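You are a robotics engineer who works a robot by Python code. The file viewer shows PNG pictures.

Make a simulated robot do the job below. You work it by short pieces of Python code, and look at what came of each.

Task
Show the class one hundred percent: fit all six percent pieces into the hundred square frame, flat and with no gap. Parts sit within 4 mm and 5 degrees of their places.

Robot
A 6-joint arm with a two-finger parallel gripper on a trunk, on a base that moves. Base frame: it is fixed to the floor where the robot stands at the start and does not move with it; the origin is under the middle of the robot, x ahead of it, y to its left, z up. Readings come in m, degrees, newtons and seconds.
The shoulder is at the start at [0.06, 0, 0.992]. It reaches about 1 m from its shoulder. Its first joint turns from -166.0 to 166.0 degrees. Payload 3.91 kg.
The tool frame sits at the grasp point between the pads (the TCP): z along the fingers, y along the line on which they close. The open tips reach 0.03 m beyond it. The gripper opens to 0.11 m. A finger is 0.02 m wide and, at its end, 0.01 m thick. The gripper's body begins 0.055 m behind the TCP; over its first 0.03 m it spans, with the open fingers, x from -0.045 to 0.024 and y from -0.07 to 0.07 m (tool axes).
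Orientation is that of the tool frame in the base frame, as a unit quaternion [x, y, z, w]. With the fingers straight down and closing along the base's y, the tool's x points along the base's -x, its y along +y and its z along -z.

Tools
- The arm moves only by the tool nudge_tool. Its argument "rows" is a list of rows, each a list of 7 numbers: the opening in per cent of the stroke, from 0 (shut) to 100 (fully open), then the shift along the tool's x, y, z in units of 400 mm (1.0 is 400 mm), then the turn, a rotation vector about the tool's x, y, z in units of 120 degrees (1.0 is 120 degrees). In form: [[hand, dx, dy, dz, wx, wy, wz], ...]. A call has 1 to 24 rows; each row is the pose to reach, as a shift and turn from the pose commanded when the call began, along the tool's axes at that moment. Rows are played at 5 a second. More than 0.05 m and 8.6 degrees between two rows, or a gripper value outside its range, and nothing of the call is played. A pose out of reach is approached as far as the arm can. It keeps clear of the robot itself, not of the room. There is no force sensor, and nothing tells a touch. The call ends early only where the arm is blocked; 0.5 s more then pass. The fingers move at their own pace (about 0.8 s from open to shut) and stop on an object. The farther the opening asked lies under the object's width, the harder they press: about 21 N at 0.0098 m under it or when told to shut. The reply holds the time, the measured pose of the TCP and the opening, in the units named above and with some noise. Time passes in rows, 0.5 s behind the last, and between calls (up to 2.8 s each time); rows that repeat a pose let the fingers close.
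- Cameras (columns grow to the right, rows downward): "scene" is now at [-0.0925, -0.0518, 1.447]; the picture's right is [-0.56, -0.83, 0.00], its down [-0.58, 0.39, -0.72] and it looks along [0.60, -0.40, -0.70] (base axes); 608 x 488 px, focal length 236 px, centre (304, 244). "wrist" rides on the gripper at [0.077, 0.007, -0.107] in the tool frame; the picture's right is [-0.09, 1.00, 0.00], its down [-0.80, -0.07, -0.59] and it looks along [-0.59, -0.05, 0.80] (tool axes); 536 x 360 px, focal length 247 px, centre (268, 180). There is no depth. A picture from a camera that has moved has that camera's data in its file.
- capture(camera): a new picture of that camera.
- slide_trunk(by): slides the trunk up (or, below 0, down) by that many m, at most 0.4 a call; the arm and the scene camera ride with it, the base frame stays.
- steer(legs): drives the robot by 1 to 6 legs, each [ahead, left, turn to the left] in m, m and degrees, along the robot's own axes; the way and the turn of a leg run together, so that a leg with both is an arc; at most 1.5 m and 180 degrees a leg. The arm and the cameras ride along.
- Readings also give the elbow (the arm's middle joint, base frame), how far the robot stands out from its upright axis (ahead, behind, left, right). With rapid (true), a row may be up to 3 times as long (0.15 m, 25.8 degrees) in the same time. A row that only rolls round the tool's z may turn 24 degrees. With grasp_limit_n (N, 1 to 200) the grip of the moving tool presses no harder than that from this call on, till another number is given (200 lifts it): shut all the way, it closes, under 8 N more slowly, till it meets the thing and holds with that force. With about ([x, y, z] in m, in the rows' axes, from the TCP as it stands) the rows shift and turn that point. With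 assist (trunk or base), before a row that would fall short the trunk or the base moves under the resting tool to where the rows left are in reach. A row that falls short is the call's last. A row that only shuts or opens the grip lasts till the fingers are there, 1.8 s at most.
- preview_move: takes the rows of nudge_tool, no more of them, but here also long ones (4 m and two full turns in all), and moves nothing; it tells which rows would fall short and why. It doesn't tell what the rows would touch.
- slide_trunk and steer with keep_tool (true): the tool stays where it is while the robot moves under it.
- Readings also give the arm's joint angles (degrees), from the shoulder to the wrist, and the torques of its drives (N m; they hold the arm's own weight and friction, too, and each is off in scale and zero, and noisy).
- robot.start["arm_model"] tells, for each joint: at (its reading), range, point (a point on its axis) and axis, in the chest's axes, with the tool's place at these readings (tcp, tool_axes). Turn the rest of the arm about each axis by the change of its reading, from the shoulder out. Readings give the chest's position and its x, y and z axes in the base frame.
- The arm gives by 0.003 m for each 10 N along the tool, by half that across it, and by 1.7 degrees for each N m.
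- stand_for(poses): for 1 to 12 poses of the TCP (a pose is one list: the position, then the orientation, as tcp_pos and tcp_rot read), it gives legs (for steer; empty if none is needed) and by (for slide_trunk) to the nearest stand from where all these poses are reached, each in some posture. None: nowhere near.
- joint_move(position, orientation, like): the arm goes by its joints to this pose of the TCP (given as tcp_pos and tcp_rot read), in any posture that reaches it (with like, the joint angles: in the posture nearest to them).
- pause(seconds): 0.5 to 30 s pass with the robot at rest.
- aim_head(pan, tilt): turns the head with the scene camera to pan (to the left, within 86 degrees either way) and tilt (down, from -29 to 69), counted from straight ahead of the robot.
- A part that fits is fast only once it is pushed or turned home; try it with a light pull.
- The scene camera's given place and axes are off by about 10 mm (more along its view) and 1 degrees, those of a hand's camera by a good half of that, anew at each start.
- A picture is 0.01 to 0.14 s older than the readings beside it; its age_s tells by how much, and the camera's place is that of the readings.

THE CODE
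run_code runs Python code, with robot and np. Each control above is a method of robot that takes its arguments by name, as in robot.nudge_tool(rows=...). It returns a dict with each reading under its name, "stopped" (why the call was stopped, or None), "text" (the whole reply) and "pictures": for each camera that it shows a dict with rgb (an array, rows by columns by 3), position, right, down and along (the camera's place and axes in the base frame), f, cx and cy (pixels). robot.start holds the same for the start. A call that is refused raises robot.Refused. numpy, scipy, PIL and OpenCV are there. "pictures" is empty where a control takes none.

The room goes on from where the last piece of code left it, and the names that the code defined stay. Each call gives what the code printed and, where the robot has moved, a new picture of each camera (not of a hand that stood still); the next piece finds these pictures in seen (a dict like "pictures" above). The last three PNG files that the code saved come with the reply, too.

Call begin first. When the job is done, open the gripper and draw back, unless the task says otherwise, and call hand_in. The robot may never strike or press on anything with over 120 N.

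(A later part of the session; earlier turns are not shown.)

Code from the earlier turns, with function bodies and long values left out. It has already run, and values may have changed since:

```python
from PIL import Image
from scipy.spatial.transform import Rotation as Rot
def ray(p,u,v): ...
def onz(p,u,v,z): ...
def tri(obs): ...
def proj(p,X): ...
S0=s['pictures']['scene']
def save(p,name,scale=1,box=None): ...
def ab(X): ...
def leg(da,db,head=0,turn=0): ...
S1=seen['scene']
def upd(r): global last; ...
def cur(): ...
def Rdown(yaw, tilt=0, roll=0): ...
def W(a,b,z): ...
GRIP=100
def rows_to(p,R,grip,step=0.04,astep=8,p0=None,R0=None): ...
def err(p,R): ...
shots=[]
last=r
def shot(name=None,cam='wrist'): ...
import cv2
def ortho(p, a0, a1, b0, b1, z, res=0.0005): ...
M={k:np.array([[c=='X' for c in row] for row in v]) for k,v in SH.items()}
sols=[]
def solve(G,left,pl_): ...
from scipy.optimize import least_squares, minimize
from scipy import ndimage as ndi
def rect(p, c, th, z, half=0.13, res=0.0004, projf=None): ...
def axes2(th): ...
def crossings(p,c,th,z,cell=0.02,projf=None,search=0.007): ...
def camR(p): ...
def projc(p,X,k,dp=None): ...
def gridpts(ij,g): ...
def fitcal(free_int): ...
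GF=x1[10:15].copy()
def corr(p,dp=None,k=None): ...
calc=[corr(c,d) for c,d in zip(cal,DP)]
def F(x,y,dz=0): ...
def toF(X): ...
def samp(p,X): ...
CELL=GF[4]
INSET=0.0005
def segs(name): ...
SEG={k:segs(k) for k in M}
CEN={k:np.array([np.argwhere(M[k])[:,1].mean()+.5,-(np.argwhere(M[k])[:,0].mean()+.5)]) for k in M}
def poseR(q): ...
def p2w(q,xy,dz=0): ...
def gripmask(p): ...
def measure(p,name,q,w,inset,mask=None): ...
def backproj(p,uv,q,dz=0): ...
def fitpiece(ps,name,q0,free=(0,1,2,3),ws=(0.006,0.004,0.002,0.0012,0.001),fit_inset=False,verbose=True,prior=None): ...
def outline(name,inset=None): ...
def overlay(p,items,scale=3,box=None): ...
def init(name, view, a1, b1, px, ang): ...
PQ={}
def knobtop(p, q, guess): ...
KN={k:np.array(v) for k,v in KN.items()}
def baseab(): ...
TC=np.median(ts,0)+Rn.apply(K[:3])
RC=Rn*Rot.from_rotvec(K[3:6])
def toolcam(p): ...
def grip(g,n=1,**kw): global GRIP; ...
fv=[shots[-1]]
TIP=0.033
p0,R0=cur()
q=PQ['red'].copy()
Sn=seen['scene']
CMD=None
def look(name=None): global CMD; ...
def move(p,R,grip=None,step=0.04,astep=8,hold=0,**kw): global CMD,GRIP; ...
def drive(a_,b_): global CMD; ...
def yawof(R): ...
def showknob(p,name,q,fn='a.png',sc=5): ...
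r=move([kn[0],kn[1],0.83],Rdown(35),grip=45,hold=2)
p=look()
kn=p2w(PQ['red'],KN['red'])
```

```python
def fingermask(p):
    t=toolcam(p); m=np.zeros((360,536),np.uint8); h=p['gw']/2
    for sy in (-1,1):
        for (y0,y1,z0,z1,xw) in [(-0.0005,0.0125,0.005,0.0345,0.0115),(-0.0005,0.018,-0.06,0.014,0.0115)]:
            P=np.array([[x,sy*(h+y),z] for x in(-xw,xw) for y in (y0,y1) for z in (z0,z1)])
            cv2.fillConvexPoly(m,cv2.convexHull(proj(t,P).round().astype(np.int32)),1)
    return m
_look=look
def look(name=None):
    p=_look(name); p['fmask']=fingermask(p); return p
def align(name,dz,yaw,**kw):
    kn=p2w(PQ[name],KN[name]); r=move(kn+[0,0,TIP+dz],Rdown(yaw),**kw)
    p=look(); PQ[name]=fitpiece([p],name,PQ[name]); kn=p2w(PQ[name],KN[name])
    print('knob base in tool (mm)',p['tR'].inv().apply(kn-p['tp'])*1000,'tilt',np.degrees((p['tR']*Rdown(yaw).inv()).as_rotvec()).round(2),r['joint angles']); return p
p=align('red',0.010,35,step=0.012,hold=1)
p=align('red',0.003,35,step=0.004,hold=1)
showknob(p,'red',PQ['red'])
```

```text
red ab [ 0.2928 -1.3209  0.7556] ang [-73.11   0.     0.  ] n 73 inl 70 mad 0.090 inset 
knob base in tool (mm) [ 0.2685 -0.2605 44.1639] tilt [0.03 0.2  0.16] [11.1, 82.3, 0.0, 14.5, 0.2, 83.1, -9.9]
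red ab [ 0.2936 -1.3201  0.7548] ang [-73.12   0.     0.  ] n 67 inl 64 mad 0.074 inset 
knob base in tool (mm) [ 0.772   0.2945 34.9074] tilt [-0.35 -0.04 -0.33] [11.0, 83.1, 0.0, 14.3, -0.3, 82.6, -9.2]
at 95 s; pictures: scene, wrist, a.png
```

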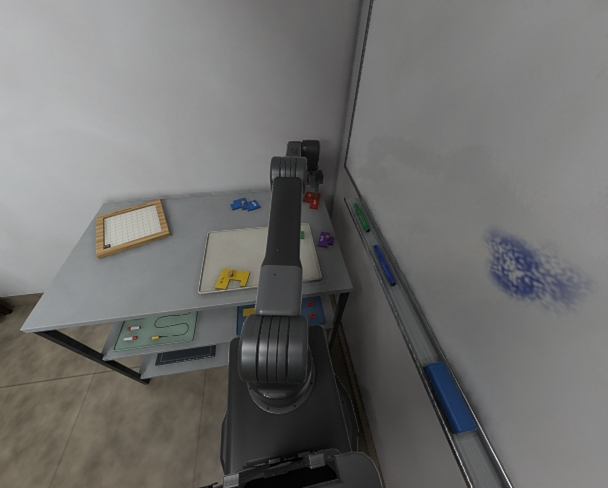

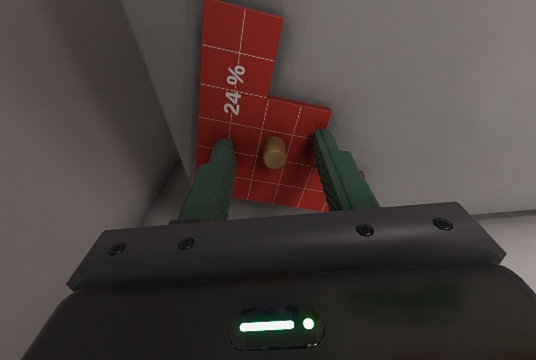

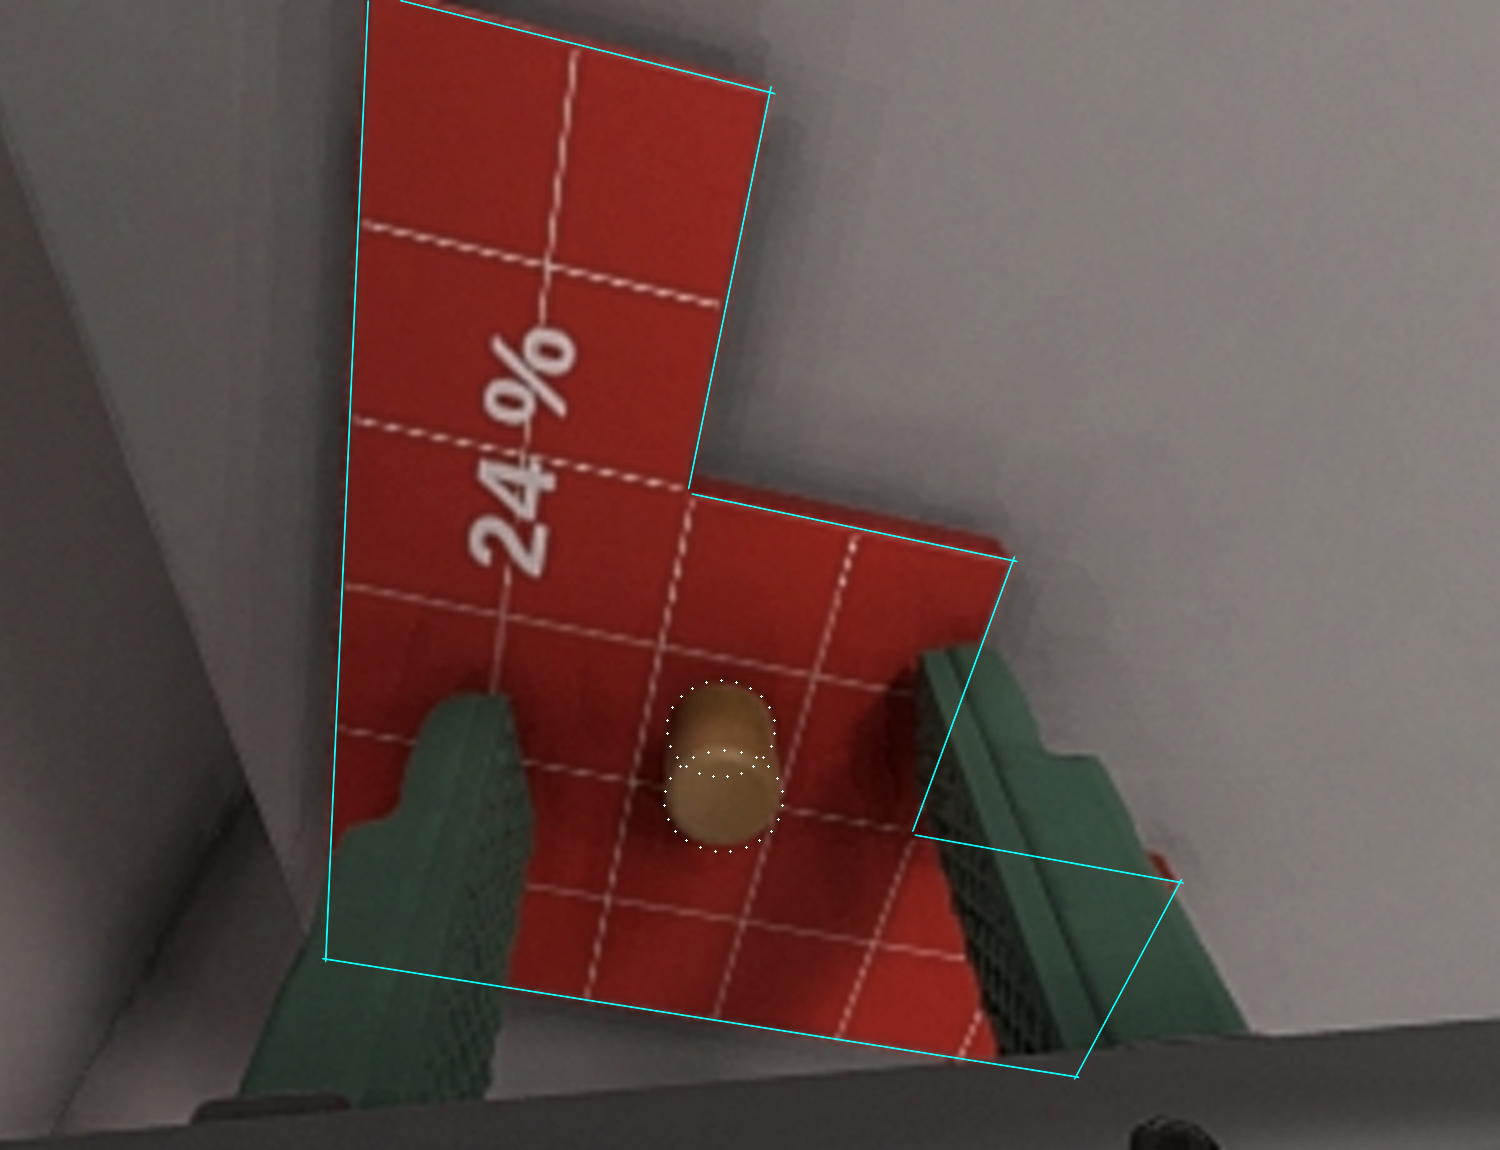

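```python
def intool(p,q):
    Rq=p['tR'].inv()*poseR(q); return p['tR'].inv().apply(q[:3]-p['tp']),Rq
def fromtool(p,h):
    R=p['tR']*h[1]; z=R.apply([0,0,1]); ax=np.cross([0,0,1],z); sn=np.linalg.norm(ax); tl=ax/max(sn,1e-12)*np.arcsin(sn)
    Rz=Rot.from_rotvec(tl).inv()*R; return np.r_[p['tp']+p['tR'].apply(h[0]),np.degrees(Rz.as_rotvec()[2]),np.degrees(tl[:2])]
def close_lift(name,p,up=0.03):
    global HELD
    grip(17,2); r=grip(0,4); print('width',r['grip_width'])
    p=look(); q=fitpiece([p],name,PQ[name],free=range(6),ws=(0.003,0.002,0.001,0.001)); HELD=intool(p,q); print(HELD[0]*1000)
    R=Rdown(yawof(p['tR'])); move(p['tp']+[0,0,up],R,step=0.006,hold=1); print('width',last['grip_width'])
    p=look(); q=fitpiece([p],name,fromtool(p,HELD),free=range(6),ws=(0.003,0.002,0.001,0.001)); HELD=intool(p,q); print(HELD[0]*1000)
    showknob(p,name,q); return p
p=close_lift('red',p)
```

```text
width 0.0126
red ab [ 0.2943 -1.3215  0.7553] ang [-73.25  -0.25  -0.21] n 60 inl 60 mad 0.110 inset 
[-2.4376 -4.2248 34.8073]
width 0.0126
red ab [ 0.2935 -1.3212  0.7848] ang [-73.19  -0.5    0.52] n 60 inl 53 mad 0.118 inset 
[-2.3495 -4.1936 34.7191]
at 99 s; pictures: scene, wrist, a.png
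```

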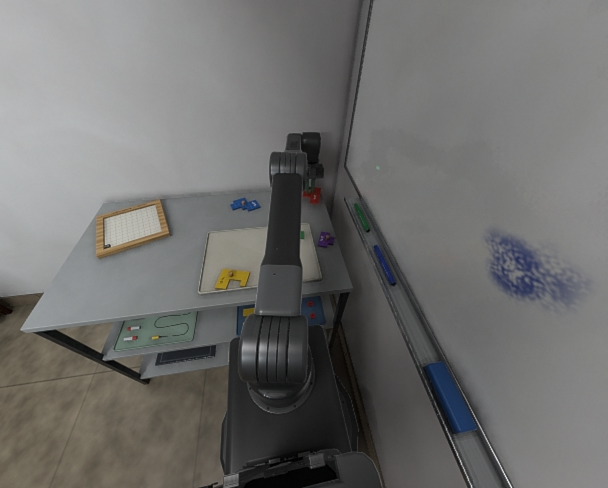

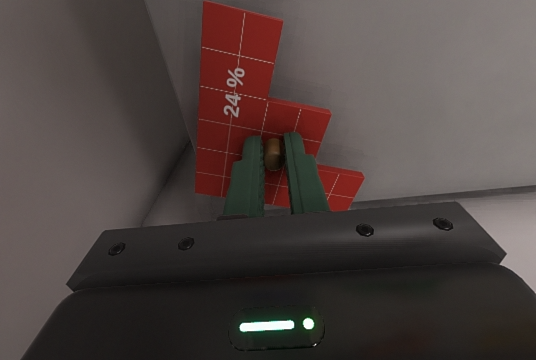

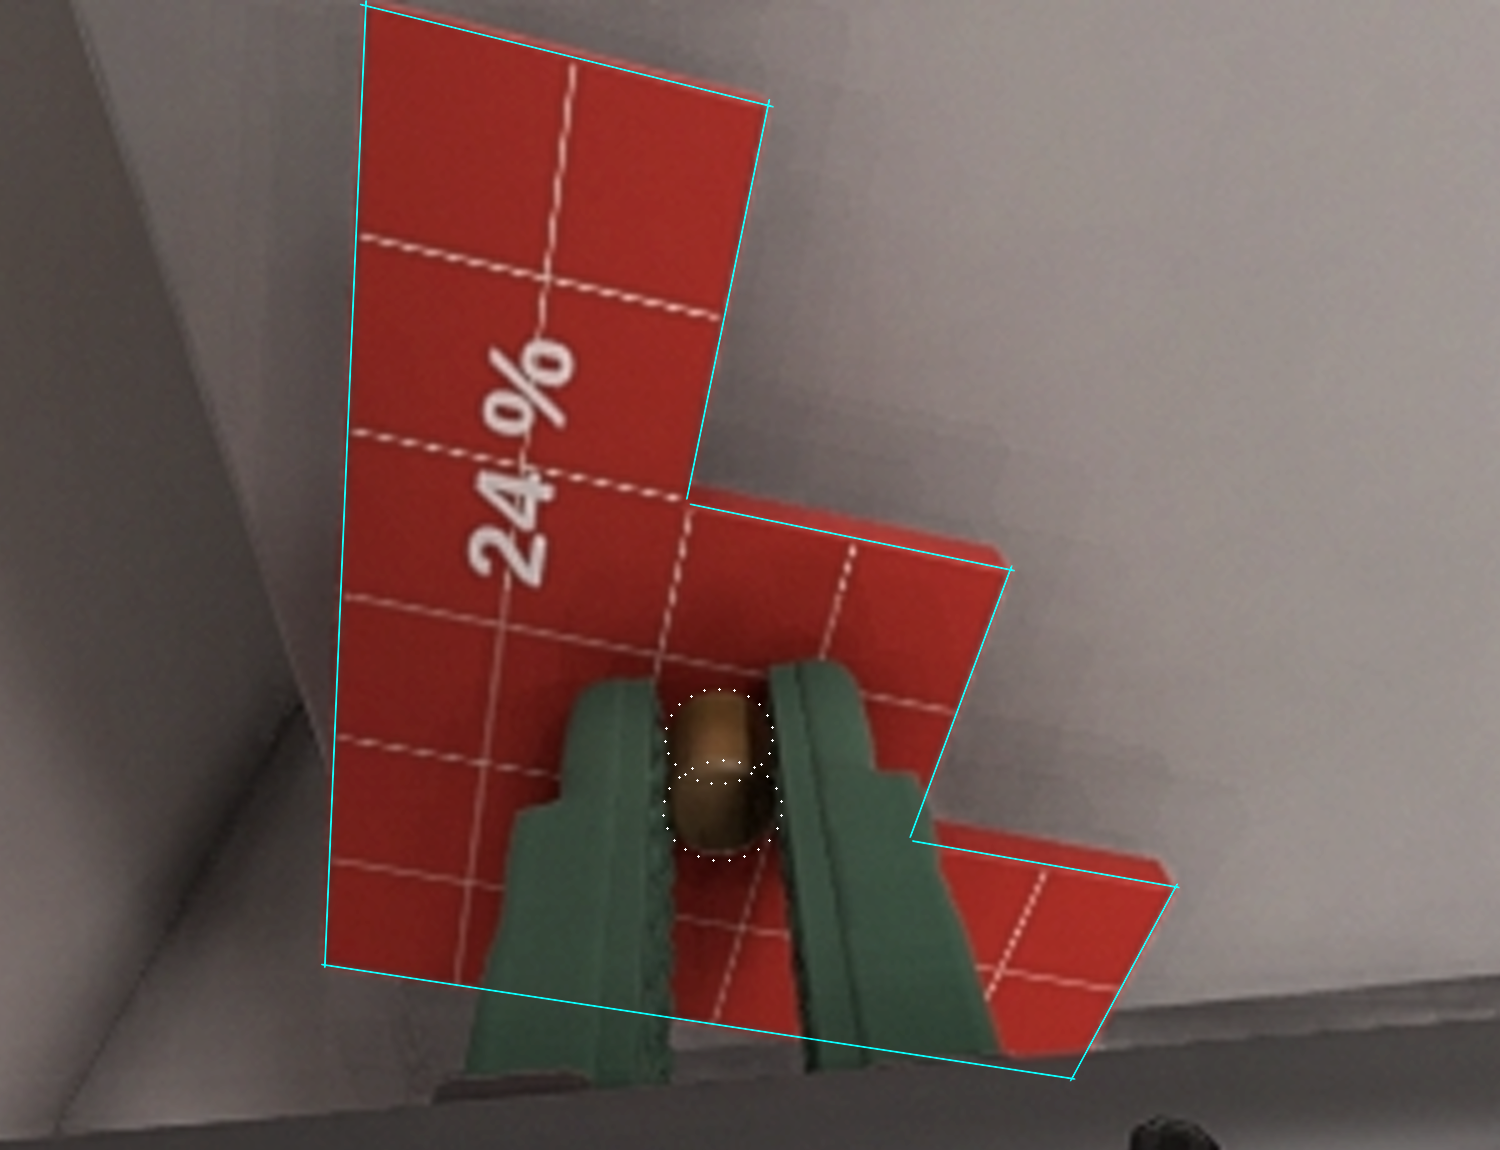

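```python
RIMH=0.0063; THK=0.0063
SOL=sols[0][1]; TGT={}
for k,(qr,i0,j0) in SOL.items():
    c=np.argwhere(sols[0][0]==k[0]).mean(0)+.5
    TGT[k]=np.array([(c[1]-5)*CELL,(5-c[0])*CELL,THK,90*qr,0,0])
FQ=np.r_[GF[:4],0,0]; PLACED={}
def mkq(t,R):
    z=R.apply([0,0,1]); ax=np.cross([0,0,1],z); sn=np.linalg.norm(ax); tl=ax/max(sn,1e-12)*np.arcsin(sn)
    return np.r_[t,np.degrees((Rot.from_rotvec(tl).inv()*R).as_rotvec()[2]),np.degrees(tl[:2])]
def comp(f,q): return mkq(f[:3]+poseR(f).apply(q[:3]),poseR(f)*poseR(q))
def rel(f,q): return mkq(poseR(f).inv().apply(q[:3]-f[:3]),poseR(f).inv()*poseR(q))
def piecemask(p,name,q,body=True,dil=2):
    m=np.zeros((360,536),np.uint8)
    if body:
        for i,j in np.argwhere(M[name]):
            xy=(np.array([[j,-i],[j+1,-i],[j+1,-i-1],[j,-i-1]])-CEN[name])*CELL
            uv=np.vstack([proj(p,p2w(q,xy)),proj(p,p2w(q,xy,-THK))]); cv2.fillConvexPoly(m,cv2.convexHull((uv-.5).round().astype(np.int32)),1)
    t=np.linspace(0,2*np.pi,16); xy=KN[name]+0.007*np.c_[np.cos(t),np.sin(t)]
    uv=np.vstack([proj(p,p2w(q,xy)),proj(p,p2w(q,xy,0.018))]); cv2.fillConvexPoly(m,cv2.convexHull((uv-.5).round().astype(np.int32)),1)
    return cv2.dilate(m,np.ones((2*dil+1,2*dil+1),np.uint8))>0 if dil else m>0
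FS=[]
for n in ([1,0],[0,1],[-1,0],[0,-1]):
    n=np.array(n,float); t=np.array([-n[1],n[0]])
    for s_ in np.arange(-0.09,0.091,0.01): FS.append((*(n*0.0995+t*s_),RIMH,*n,1))
    for s_ in np.arange(-0.11,0.111,0.01): FS.append((*(n*0.1235+t*s_),RIMH,*n,2))
for i in range(-4,5):
    for j in range(-5,5):
        for o in (0.28,0.72):
            if abs(j+o)>4.5: continue
            FS.append((i*CELL,(j+o)*CELL,0,1,0,0)); FS.append(((j+o)*CELL,i*CELL,0,0,1,0))
FS=np.array(FS)
def measureF(p,f,w,m_floor,m_rim):
    S=FS; n=np.c_[S[:,3:5],np.zeros(len(S))]; t=np.cross([0,0,1],n)
    ss=np.arange(-w-0.0012,w+0.00121,0.0001); tt=np.linspace(-0.0035,0.0035,9)
    P=S[:,None,None,:3]+ss[None,None,:,None]*n[:,None,None,:]+tt[None,:,None,None]*t[:,None,None,:]
    Rm=poseR(f).as_matrix(); X=P@Rm.T+f[:3]; N=len(S)
    im,uv=samp(p,X.reshape(N*len(tt),len(ss),3)); im=im.reshape(N,len(tt),len(ss),3); uv=uv.reshape(N,len(tt),len(ss),2)
    u=uv[...,0].astype(int);v=uv[...,1].astype(int); uc=u.clip(0,535);vc=v.clip(0,359)
    bad=((u<2)|(u>533)|(v<2)|(v>357)).any((1,2))|np.where(S[:,5]==0,m_floor[vc,uc].any((1,2)),m_rim[vc,uc].any((1,2)))
    prof=im.mean(1); cl=(p['position']-f[:3])@Rm; out=[]
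    for k in np.where(~bad)[0]:
        pr_=prof[k]; sl=(S[k,:2]-cl[:2])@n[k,:2]/cl[2]
        if S[k,5]==0: sig=ndi.gaussian_filter1d(pr_.mean(1),4,order=2)*16; thr=1.5
        elif S[k,5]==1:
            if sl<0.25: continue
            sig=ndi.gaussian_filter1d(pr_[:,0],3,order=1)*8; thr=5
        else:
            if sl<0.03: continue
            sig=-ndi.gaussian_filter1d(pr_[:,0]-pr_[:,2],3,order=1)*8; thr=5
        i=12+np.argmax(sig[12:-12])
        if sig[i]<thr or i<=12 or i>=len(ss)-13: continue
        fr=0.5*(sig[i-1]-sig[i+1])/(sig[i-1]-2*sig[i]+sig[i+1]+1e-12)
        out.append((*S[k],*proj(p,(S[k,:3]+n[k]*(ss[i]+fr*0.0001))@Rm.T+f[:3])))
    return np.array(out).reshape(-1,8)
def fitframe(p,f0,held=None,ws=(0.003,0.0015,0.001),use_placed=True,verbose=True,tiltsd=0.15):
    f=np.array(f0,float); sc=np.array([.001,.001,.001,1,1,1])
    base=gripmask(p)
    if held is not None: base=base|piecemask(p,*held)
    for w in ws:
        mf=base.copy(); mk=base.copy()
        for k,q in PLACED.items(): mf|=piecemask(p,k,comp(f,q)); mk|=piecemask(p,k,comp(f,q),False)
        m=[measureF(p,f,w,mf,mk)]
        if use_placed:
            for k,q in PLACED.items():
                a_=measure(p,k,comp(f,q),w,INSET,mk); a_=a_[a_[:,4]==0]
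                if len(a_): m.append(np.c_[p2w(q,a_[:,:2]),poseR(q).apply(np.c_[a_[:,2:4],np.zeros(len(a_))])[:,:2],np.full(len(a_),3),a_[:,5:7]])
        m=np.vstack(m)
        d0=p['along']+np.outer((m[:,6]-p['cx'])/p['f'],p['right'])+np.outer((m[:,7]-p['cy'])/p['f'],p['down'])
        def res(x):
            ff=f+x*sc; Rm=poseR(ff).as_matrix(); o=(p['position']-ff[:3])@Rm; d=d0@Rm
            xy=(o+d*((m[:,2]-o[2])/d[:,2])[:,None])[:,:2]
            return np.r_[((xy-m[:,:2])*m[:,3:5]).sum(1)*1000,ff[4:]/tiltsd*0.08]
        so=least_squares(res,np.zeros(6),loss='cauchy',f_scale=max(0.15,w*150)); f=f+so.x*sc
    if verbose:
        e=so.fun[:-2]; print('frame',((f-np.r_[GF[:4],0,0])/sc).round(2),{int(k):(int((m[:,5]==k).sum()),round(float(np.median(e[m[:,5]==k])),2),round(float(np.median(np.abs(e[m[:,5]==k]))),2)) for k in np.unique(m[:,5])})
    return f
for c in calc[2:6]: fitframe(c,FQ)
INSET=0.00045
r=move(W(0.2,-1.22,0.87),Rdown(35),step=0.025)
r=move(W(0.12,-1.08,0.88),Rdown(70),step=0.03)
drive(-0.53,-0.63)
def toolfor(q,h):
    R=poseR(q)*h[1].inv(); return q[:3]-R.apply(h[0]),R
tq=comp(FQ,TGT['red']); tp,tR=toolfor(tq,HELD); print(ab(tp),yawof(tR))
r=move(tp+[0,0,0.05],Rdown(yawof(tR)),step=0.03,hold=1); print(r['joint angles'])
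p=look(); q=fitpiece([p],'red',fromtool(p,HELD),free=range(6),ws=(0.003,0.002,0.001,0.001)); HELD=intool(p,q); print(HELD[0]*1000)
f=fitframe(p,FQ,('red',q))
```

```text
frame [-0.02  0.02 -0.02  0.02  0.03  0.04] {0: (291, 0.01, 0.07), 1: (42, -0.1, 0.18), 2: (46, -0.02, 0.07)}
frame [-0.    0.   -0.02  0.01  0.05  0.05] {0: (281, 0.01, 0.03), 1: (20, -0.14, 0.25), 2: (22, -0.0, 0.02)}
frame [-0.02  0.04 -0.06  0.02  0.03  0.07] {0: (298, 0.01, 0.07), 1: (31, 0.04, 0.21), 2: (48, -0.06, 0.07)}
frame [-0.01 -0.02  0.02  0.    0.01  0.  ] {0: (301, 0.0, 0.05), 1: (40, 0.24, 0.25), 2: (35, -0.05, 0.09)}
base [-0.5328 -0.6249  0.    ] [-0.078, -0.8175, 35.7]
[ 0.216  -0.4933  0.8023] 164.52368639817982
[-15.1, 64.4, 0.0, 44.6, 0.1, 70.8, -113.3]
red ab [ 0.2144 -0.4889  0.8168] ang [56.37 -0.35 -0.36] n 60 inl 51 mad 0.096 inset 
[-2.5175 -4.3008 34.6085]
frame [ 0.95  0.83 -0.75  0.09 -0.01  0.02] {0: (137, 0.0, 0.02), 1: (18, 0.47, 0.47), 2: (25, -0.02, 0.08)}
at 109 s; pictures: scene, wrist
```

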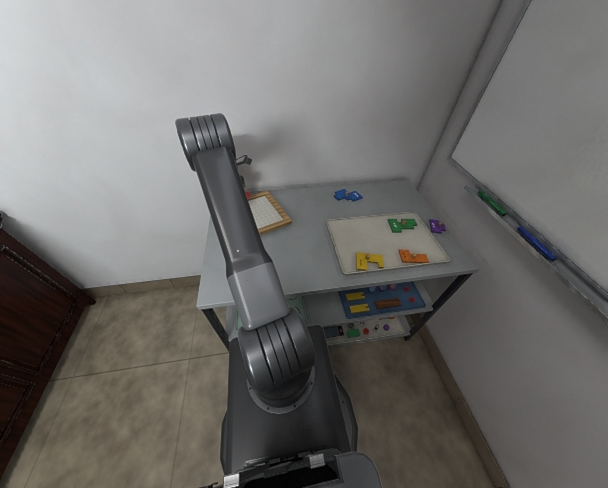

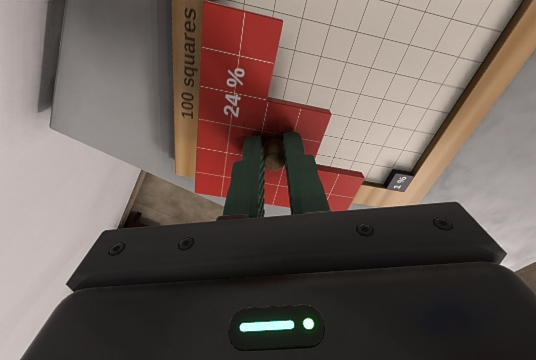

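```python
import inspect
def measure(p,name,q,w,inset,mask=None):
    S=SEG[name]; S2=[]
    for o in (-0.22,0.22):
        T=S.copy(); T[:,0]+=o*-S[:,3]; T[:,1]+=o*S[:,2]; S2.append(T)
    S=np.vstack(S2); n=S[:,2:4]; t=np.c_[-n[:,1],n[:,0]]
    base=(S[:,:2]-CEN[name])*CELL; mid=base-n*inset*S[:,4:5]
    ss=np.arange(-w-0.0012,w+0.00121,0.0001); tt=np.linspace(-0.0035,0.0035,11)
    XY=mid[:,None,None,:]+ss[None,None,:,None]*n[:,None,None,:]+tt[None,:,None,None]*t[:,None,None,:]
    X=p2w(q,XY); N=len(S)
    im,uv=samp(p,X.reshape(N*len(tt),len(ss),3)); im=im.reshape(N,len(tt),len(ss),3); uv=uv.reshape(N,len(tt),len(ss),2)
    gm=(gripmask(p) if mask is None else mask)|piecemask(p,name,q,False,1)
    u=uv[...,0].astype(int);v=uv[...,1].astype(int)
    bad=((u<2)|(u>533)|(v<2)|(v>357)|gm[v.clip(0,359),u.clip(0,535)]).any((1,2))
    prof=im.mean(1); out=[]
    Rm=poseR(q).as_matrix(); cl=(p['position']-q[:3])@Rm
    for k in range(N):
        if bad[k]: continue
        pr_=prof[k]; face=(cl[:2]-mid[k])@n[k]/cl[2]
        if S[k,4]==0:
            sig=-ndi.gaussian_filter1d(pr_.mean(1),5,order=2)*25; thr=1.0
        else:
            if p.get('lines_only'): continue
            d=ndi.gaussian_filter1d(pr_,3,order=1,axis=0)
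            if face>0.35:
                if w>0.0016: continue
                sig=np.linalg.norm(d,axis=1)*8; thr=4
            elif face>-0.02: continue
            else: sig=np.linalg.norm(d,axis=1)*8; thr=6
        i=12+np.argmax(sig[12:-12])
        if sig[i]<thr or i<=12 or i>=len(ss)-13: continue
        fr=0.5*(sig[i-1]-sig[i+1])/(sig[i-1]-2*sig[i]+sig[i+1]+1e-12)
        uvm=proj(p,p2w(q,mid[k]+n[k]*(ss[i]+fr*0.0001)))
        out.append((*base[k],*n[k],S[k,4]*(2 if face>0 else 1),*uvm,sig[i]))
    return np.array(out).reshape(-1,8)
def observe(name,verbose=False):
    global HELD
    p=look(); q=fitpiece([p],name,fromtool(p,HELD),free=range(6),ws=(0.002,0.001,0.001),verbose=verbose,fit_inset=False); HELD=intool(p,q)
    f=fitframe(p,FQ,(name,q),verbose=verbose); e=rel(f,q)-TGT[name]; e[3]=(e[3]+180)%360-180
    print('err mm/deg',(e*[1000,1000,1000,1,1,1]).round(2),'held',(HELD[0]*1000).round(2),'torq',last['joint torques'][1],last['joint torques'][3])
    return p,q,f,e
def goto(name,f,dz,off=(0,0,0),step=0.004,hold=1,level=True):
    t=TGT[name].copy(); t[:2]+=np.array(off[:2])*0.001; t[3]+=off[2]; t[2]+=dz
    tq=comp(f,t); tp,tR=toolfor(tq,HELD)
    if level: tR=Rdown(yawof(tR)); tp=tq[:3]-tR.apply(HELD[0])
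    return move(tp,tR,step=step,hold=hold)
p,q,f,e=observe('red',True)
goto('red',f,0.012,step=0.012); p,q,f,e=observe('red',True)
for i in range(3):
    goto('red',f,0.009); p,q,f,e=observe('red')
Image.fromarray(overlay(p,[('red',q,(0,255,255)),('red',comp(f,TGT['red']),(255,255,0))],4,(120,0,480,230))).save('a.png')
```

```text
red ab [ 0.2144 -0.4889  0.8167] ang [56.45 -0.26 -0.28] n 55 inl 54 mad 0.076 inset 
frame [ 0.95  0.83 -0.76  0.1  -0.02  0.01] {0: (137, 0.0, 0.01), 1: (18, 0.47, 0.47), 2: (25, -0.03, 0.07)}
err mm/deg [-1.14 -4.29 49.98 -0.35 -0.03 -0.38] held [-2.48 -4.26 34.65] torq -39.38 -6.02
red ab [ 0.219  -0.4894  0.779 ] ang [56.96 -0.16 -0.53] n 55 inl 51 mad 0.083 inset 
frame [ 0.69  0.25 -0.13  0.16  0.03 -0.01] {0: (138, 0.01, 0.01), 1: (8, 0.65, 0.65), 2: (21, -0.0, 0.04)}
err mm/deg [ 0.95  0.59 11.57  0.1   0.13 -0.54] held [-2.45 -4.2  34.56] torq -40.72 -5.48
err mm/deg [-0.43  0.73  8.22  0.14  0.   -0.4 ] held [-2.49 -4.21 34.68] torq -41.03 -5.59
err mm/deg [-0.35  0.4   9.1   0.15 -0.32 -0.85] held [-2.49 -4.21 34.71] torq -39.91 -5.8
err mm/deg [-0.66  0.17  9.9  -0.33 -0.17 -0.41] held [-2.48 -4.24 34.72] torq -40.74 -5.74
at 112 s; pictures: scene, wrist, a.png
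```

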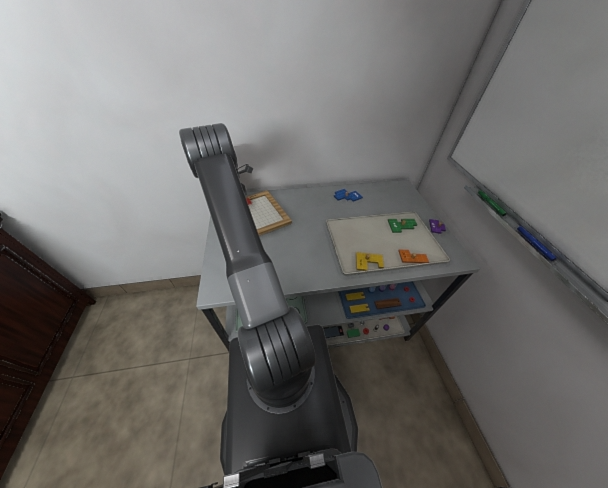

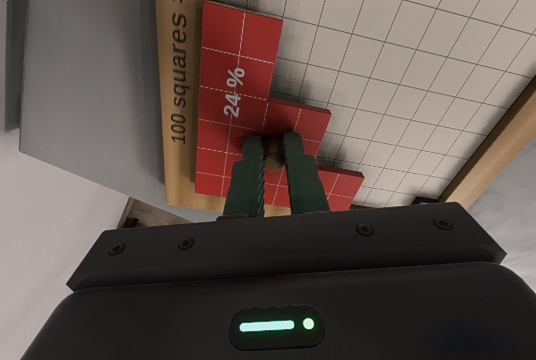

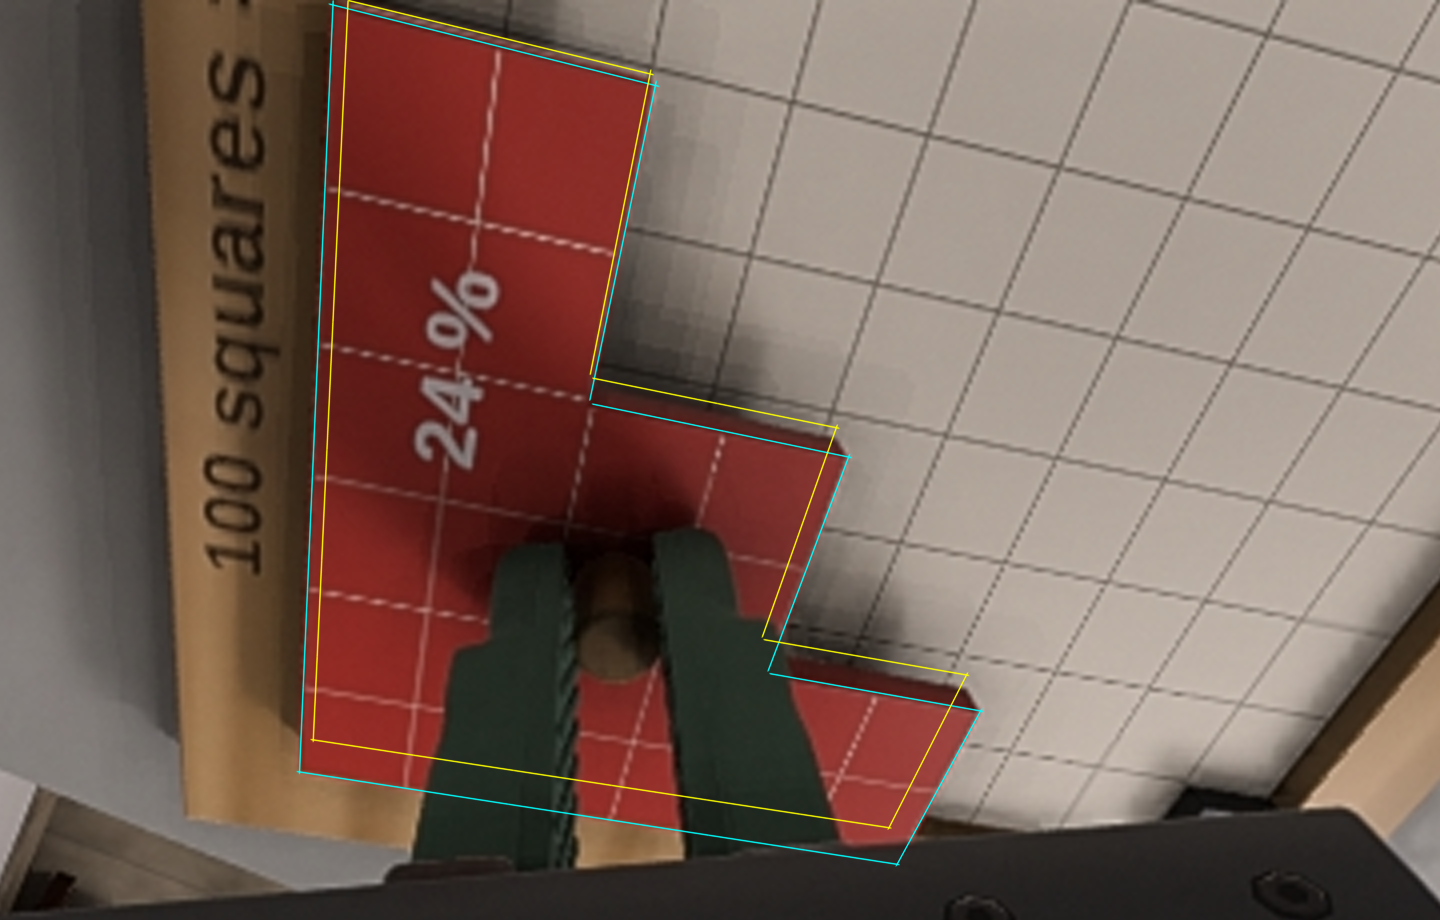

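```python
def step(d=(0,0,0),w=0,n=1,hold=1,f=None):
    # d in mm along the frame's axes, w in deg about the vertical
    p0,R0=CMD; dw=poseR(FQ).apply(np.array(d)*0.001)
    return move(p0+dw,Rot.from_euler('z',w,degrees=True)*R0,step=max(np.linalg.norm(dw),1e-9)/n*1.001,hold=hold)
for d,w in [((0,0,0),0),((0,0,0),0),((0,0,0),0),((0.3,0,0),0),((0.3,0,0),0),((0.3,0,0),0),((0,-0.3,0),0),((0,-0.3,0),0),((0,0,0),0.2),((0,0,0),0.2),((0,0,-0.5),0),((0,0,-0.5),0)]:
    step(d,w); print(d,w,end=' '); p,q,f,e=observe('red')
upd(robot.pause(seconds=1)); p,q,f,e=observe('red')
```

```text
(0, 0, 0) 0 err mm/deg [-0.69  0.19  9.81 -0.32 -0.18 -0.4 ] held [-2.48 -4.24 34.72] torq -40.36 -5.66
(0, 0, 0) 0 err mm/deg [-0.68  0.17  9.72 -0.31 -0.19 -0.34] held [-2.49 -4.24 34.76] torq -40.48 -5.65
(0, 0, 0) 0 err mm/deg [-0.68  0.17  9.77 -0.32 -0.18 -0.41] held [-2.48 -4.24 34.71] torq -40.56 -5.79
(0.3, 0, 0) 0 err mm/deg [-0.48 -0.27  9.59 -0.31 -0.18 -0.34] held [-2.49 -4.24 34.77] torq -40.91 -5.63
(0.3, 0, 0) 0 err mm/deg [-0.47 -0.19  9.66 -0.32 -0.17 -0.33] held [-2.49 -4.24 34.77] torq -40.14 -5.58
(0.3, 0, 0) 0 err mm/deg [ 0.29  0.37  9.52 -0.31 -0.17 -0.35] held [-2.48 -4.24 34.75] torq -40.67 -5.31
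(0, -0.3, 0) 0 err mm/deg [ 0.23  0.27  9.54 -0.32 -0.17 -0.39] held [-2.48 -4.24 34.73] torq -40.69 -5.61
(0, -0.3, 0) 0 err mm/deg [ 0.49 -0.52  9.17 -0.31 -0.18 -0.33] held [-2.5  -4.24 34.79] torq -41.09 -5.6
(0, 0, 0) 0.2 err mm/deg [ 1.28 -0.07 10.2  -0.3  -0.16 -0.35] held [-2.49 -4.24 34.76] torq -40.07 -5.89
(0, 0, 0) 0.2 err mm/deg [ 0.85 -0.5   9.8   0.21  0.01  0.08] held [-2.49 -4.24 34.77] torq -40.98 -5.57
(0, 0, -0.5) 0 err mm/deg [ 0.96 -0.42  9.92  0.21  0.03  0.07] held [-2.49 -4.24 34.77] torq -40.19 -5.66
(0, 0, -0.5) 0 err mm/deg [ 0.23 -0.3   8.64  0.21  0.01  0.07] held [-2.5  -4.23 34.8 ] torq -40.96 -5.48
err mm/deg [ 0.39 -0.74  8.56  0.21 -0.01  0.1 ] held [-2.52 -4.23 34.82] torq -41.16 -5.71
at 120 s; pictures: scene, wrist
```

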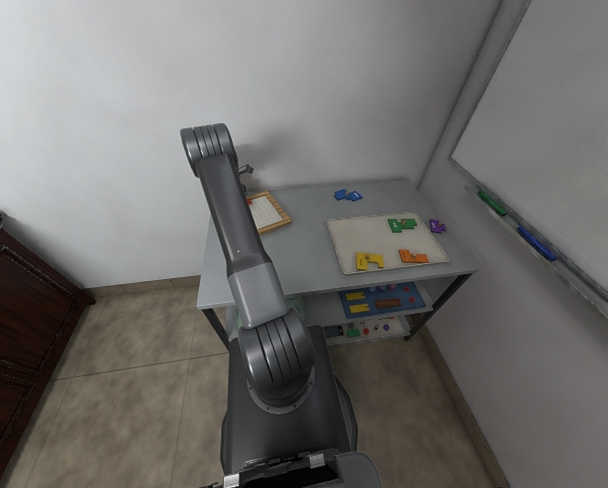

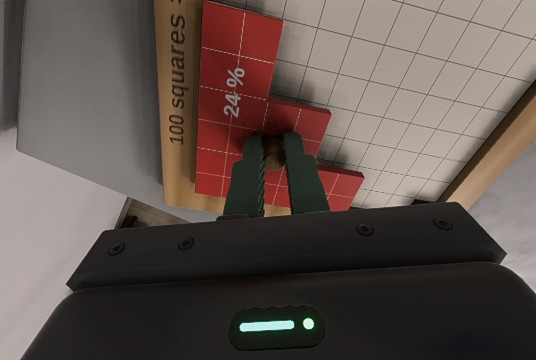

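```python
def thickness(p,name,q):
    S=SEG[name]; S=S[S[:,4]==1]; cl=(p['position']-q[:3])@poseR(q).as_matrix(); out=[]; gm=gripmask(p)
    for s_ in S:
        n=s_[2:4]; t=np.array([-n[1],n[0]]); mid=(s_[:2]-CEN[name])*CELL-n*INSET
        if (cl[:2]-mid)@n/cl[2]<0.3: continue
        zz=np.arange(0.003,0.012,0.0001); xy=mid+np.linspace(-.004,.004,9)[:,None]*t
        X=np.stack([p2w(q,xy,-z) for z in zz],1); im,uv=samp(p,X)
        if gm[uv[...,1].astype(int).clip(0,359),uv[...,0].astype(int).clip(0,535)].any(): continue
        g=np.linalg.norm(ndi.gaussian_filter1d(im.mean(0),5,order=1,axis=0),axis=1); out.append(zz[g.argmax()]*1000)
    return np.round(out,1)
print(thickness(p,'red',q))
CE=np.array([0.45,-0.45,8.7,0.1]); NE=4
def sv(name,t,n=1,hold=1,update=True):
    # t: wanted (x,y,z mm, yaw deg) offset from the piece's nominal place
    global CE,NE,OBS
    d=np.array(t,float)-CE; step(d[:3],d[3],n=n,hold=hold); CE=np.array(t,float)
    print(np.round(t,2),end=' '); OBS=observe(name); e=OBS[3][:4]*[1000,1000,1000,1]
    if update: NE+=1; CE=CE+(e-CE)/min(NE,4)
    return e
e=sv('red',(1.3,-1.3,8.0,0))
e=sv('red',(1.3,-1.3,4.0,0),n=3)
if e[2]<5.2: e=sv('red',(1.3,-1.3,2.0,0),n=2)
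```

```text
[6.8 7.3 7.6]
[ 1.3 -1.3  8.   0. ] err mm/deg [ 2.15 -1.32  9.84 -0.07  0.25 -0.92] held [-1.89 -4.49 33.53] torq -40.87 -5.48
[ 1.3 -1.3  4.   0. ] err mm/deg [ 0.9  -1.78  2.46  0.22 -0.01  0.7 ] held [-2.67 -4.23 35.08] torq -41.12 -5.48
[ 1.3 -1.3  2.   0. ] err mm/deg [ 0.85 -1.68  2.68  0.23 -0.06  0.52] held [-2.67 -4.23 35.11] torq -40.58 -5.47
at 122 s; pictures: scene, wrist
```

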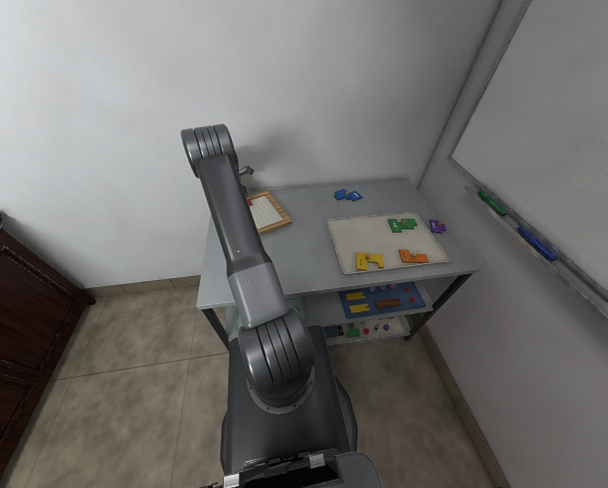

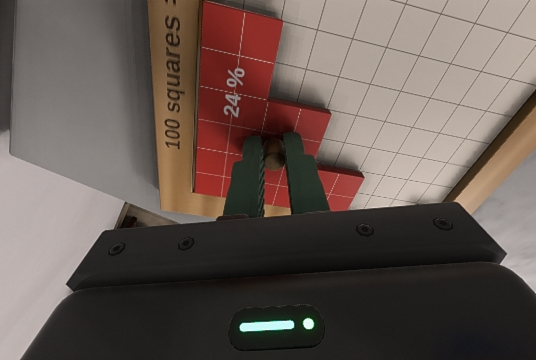

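```python
p,q,f,e=OBS
for sh in shots[-8:]:
    pp=corr(sh); Rt=Rot.from_matrix(camR(pp))*RC.inv(); pp['tR']=Rt; pp['tp']=pp['position']-Rt.apply(TC); pp['fmask']=fingermask(pp); pp['lines_only']=True
    qq=fitpiece([pp],'red',fromtool(pp,HELD),free=range(6),ws=(0.002,0.001,0.001),verbose=False); h=intool(pp,qq); ff=fitframe(pp,FQ,('red',qq),verbose=False)
    print((h[0]*1000).round(2),np.degrees((h[1]*HELD[1].inv()).as_rotvec()).round(2),((rel(ff,qq)-TGT['red'])*[1000,1000,1000,1,1,1]).round(2))
Image.fromarray(overlay(p,[],5,(140,0,420,230))).save('a.png')
```

```text
[-2.65 -4.11 35.06] [-0.03  0.19  0.01] [ 1.16 -0.24  9.9  -0.27 -0.21 -0.1 ]
[-2.66 -4.11 35.06] [-0.03  0.19  0.01] [ 0.73 -0.67  9.51  0.24 -0.04  0.31]
[-2.66 -4.11 35.07] [-0.03  0.19  0.01] [ 0.84 -0.59  9.63  0.23 -0.02  0.31]
[-2.65 -4.11 35.06] [-0.03  0.2   0.01] [ 0.13 -0.46  8.38  0.23 -0.04  0.3 ]
[-2.65 -4.11 35.06] [-0.03  0.2   0.01] [ 0.3  -0.89  8.33  0.23 -0.05  0.31]
[-2.65 -4.11 35.06] [-0.03  0.2   0.01] [ 1.53 -1.91  8.31  0.22 -0.03  0.32]
[-2.65 -4.11 35.06] [-0.02  0.2   0.01] [ 0.95 -1.89  2.47  0.22 -0.04  0.33]
[-2.65 -4.11 35.05] [-0.03  0.21  0.02] [ 0.9  -1.78  2.73  0.21 -0.02  0.31]
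at 122 s; pictures: a.png
```

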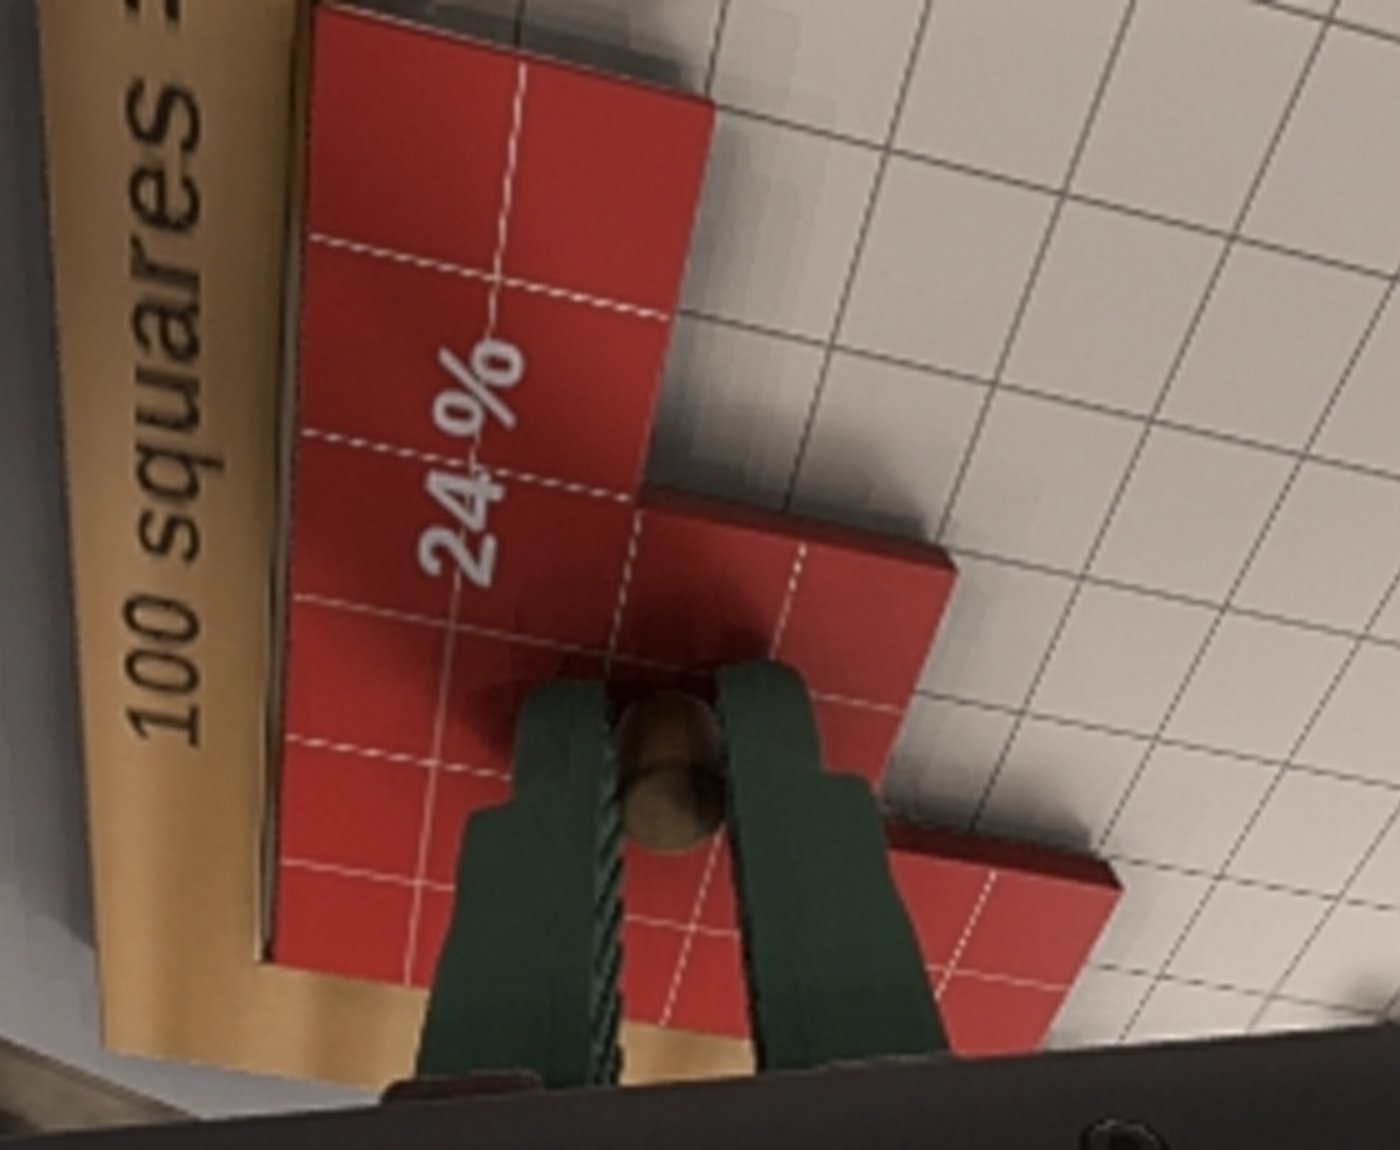

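```python
def observe(name,verbose=False):
    global HELD
    p=look(); p['lines_only']=True
    q=fitpiece([p],name,fromtool(p,HELD),free=range(6),ws=(0.002,0.001,0.001),verbose=verbose); h=intool(p,q); sl=np.degrees((h[1]*HELD[1].inv()).as_rotvec()); HELD=h
    f=fitframe(p,FQ,(name,q),verbose=verbose); e=rel(f,q)-TGT[name]; e[3]=(e[3]+180)%360-180
    print('err',(e*[1000,1000,1000,1,1,1]).round(2),'held',(HELD[0]*1000).round(2),'slip %.2f'%np.linalg.norm(sl),'tq',last['joint torques'][1],last['joint torques'][3])
    return p,q,f,e
THK=0.0075
e=sv('red',(-0.3,0.3,2.2,0),n=3)
e=sv('red',(-0.4,0.4,1.2,0),n=1)
e=sv('red',(-0.4,0.4,0.4,0),n=1,update=False)
```

```text
[-0.3  0.3  2.2  0. ] err [-0.49 -1.08  1.78  0.23 -0.04  0.34] held [-2.65 -4.12 35.07] slip 0.20 tq -41.39 -5.3
[-0.4  0.4  1.2  0. ] err [-0.7   0.44  1.09  0.15 -0.04  0.29] held [-2.65 -4.11 35.05] slip 0.03 tq -40.45 -5.7
[-0.4  0.4  0.4  0. ] err [-1.18  0.53  0.66  0.07  0.01  0.12] held [-2.62 -4.11 35.04] slip 0.12 tq -38.87 -5.82
at 124 s; pictures: scene, wrist
```

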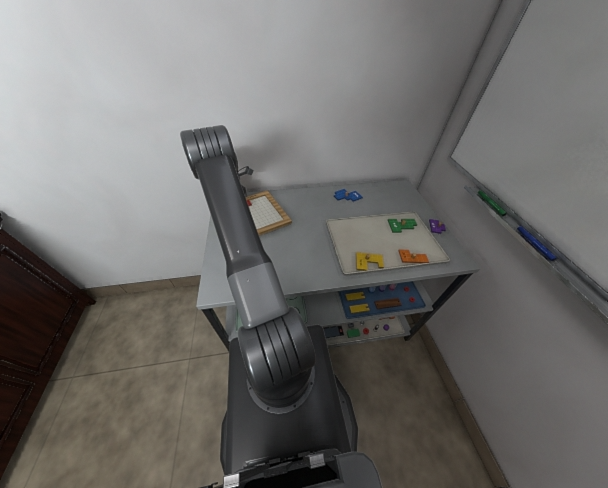

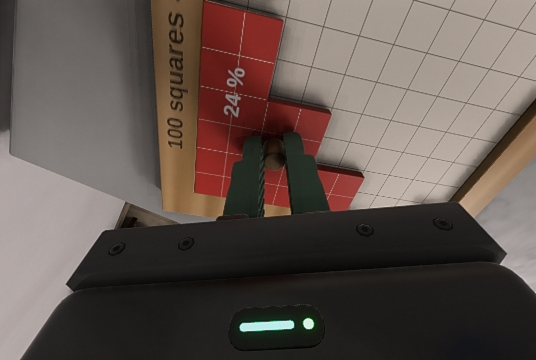

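```python
def survey(p,names=None,verbose=True):
    p['lines_only']=True
    f=fitframe(p,FQ,verbose=verbose); out={}
    for k in (names or PLACED):
        pp=dict(p); m=p['fmask'].copy()
        for o in PLACED:
            if o!=k: m|=piecemask(p,o,comp(f,PLACED[o]),False).astype(np.uint8)
        pp['fmask']=m
        n=len(measure(pp,k,comp(f,PLACED[k]),0.002,INSET))
        if n<14: print(k,'few',n); continue
        q=rel(f,fitpiece([pp],k,comp(f,PLACED[k]),free=range(6),ws=(0.002,0.001,0.001),verbose=False))
        q0=PLACED[k].copy(); q0[2]=ZREST; q0[4:]=0
        q2=rel(f,fitpiece([pp],k,comp(f,q0),free=(0,1,3),ws=(0.002,0.001,0.001),verbose=False))
        e=q-TGT[k]; e2=q2-TGT[k]; e[3]=(e[3]+180)%360-180; e2[3]=(e2[3]+180)%360-180; e[2]=q[2]-ZREST
        print(k,n,'free',(e*[1000,1000,1000,1,1,1]).round(2),'flat',(e2*[1000,1000,1000,1,1,1])[[0,1,3]].round(2)); out[k]=q2
    return f,out
ZREST=0.0069
def release(name,up=0.05):
    p,q,f,e=OBS; PLACED[name]=rel(f,q)
    grip(16,2); grip(28,2)
    p=look(); f,o=survey(p,[name]); PLACED.update(o)
    move(p['tp']+[0,0,0.025],p['tR'],step=0.008); move(p['tp']+[0,0,up],p['tR'],grip=45,step=0.02,hold=1)
    p=look(); f,o=survey(p); PLACED.update(o); return p
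p=release('red')
for k in TGT: TGT[k][2]=ZREST
THK=0.0069
```

```text
frame [ 1.8  -0.18 -0.5  -0.01 -0.   -0.03] {0: (125, 0.0, 0.01), 1: (7, 0.77, 0.77), 2: (17, -0.01, 0.03), 3: (28, 0.02, 0.05)}
red 28 free [-1.27  0.57 -0.05  0.   -0.05  0.12] flat [-1.24  0.58 -0.02]
frame [ 1.55  1.11 -0.6  -0.02  0.06 -0.01] {0: (128, -0.0, 0.02), 1: (19, 0.49, 0.49), 2: (34, -0.0, 0.06), 3: (48, -0.02, 0.06)}
red 50 free [-1.32  0.56 -0.33  0.02  0.14 -0.01] flat [-1.19  0.59  0.05]
at 128 s; pictures: scene, wrist
```

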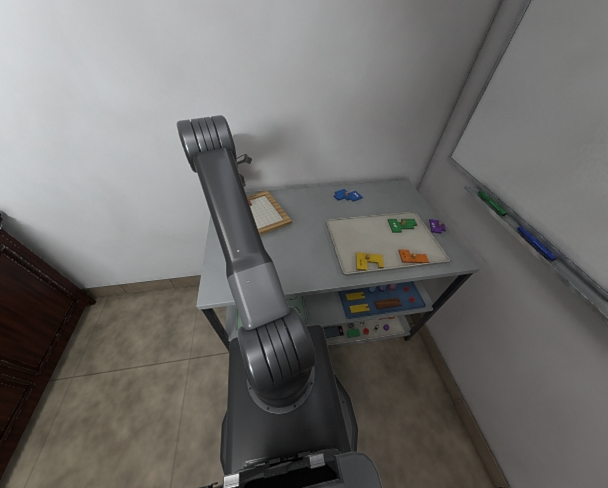

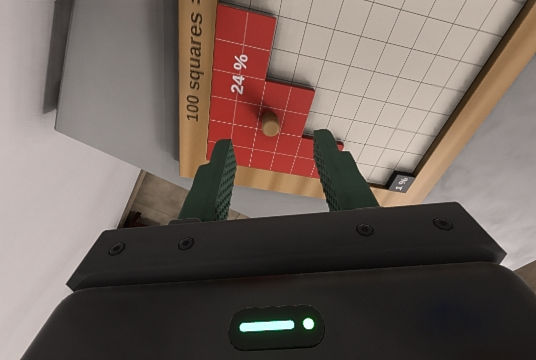

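```python
FQ[:2]+=[0.0012,0.0005]
def approach(name,yaw,via=None):
    p0=CMD[0] if CMD is not None else cur()[0]; R0=CMD[1] if CMD is not None else cur()[1]
    if p0[2]<0.875: move([p0[0],p0[1],0.88],R0)
    kn=p2w(PQ[name],KN[name]); y0=yawof(R0)
    if via is not None: move(via[0],Rdown(via[1]))
    move([kn[0],kn[1],0.88],Rdown(yaw),grip=45,hold=1); p=look(); PQ[name]=fitpiece([p],name,PQ[name])
    p=align(name,0.035,yaw,step=0.02,hold=1); showknob(p,name,PQ[name]); return p
p=approach('yellow',72)
```

```text
yellow ab [-0.1248 -0.9771  0.7583] ang [-70.98   0.     0.  ] n 53 inl 48 mad 0.096 inset 
yellow ab [-0.1267 -0.9769  0.7595] ang [-70.76   0.     0.  ] n 41 inl 38 mad 0.068 inset 
knob base in tool (mm) [-2.907  -1.6309 65.7208] tilt [-0.31  0.21 -0.01] [38.6, 46.3, 0.0, 89.8, -0.4, 44.0, -74.4]
at 134 s; pictures: scene, wrist, a.png
```

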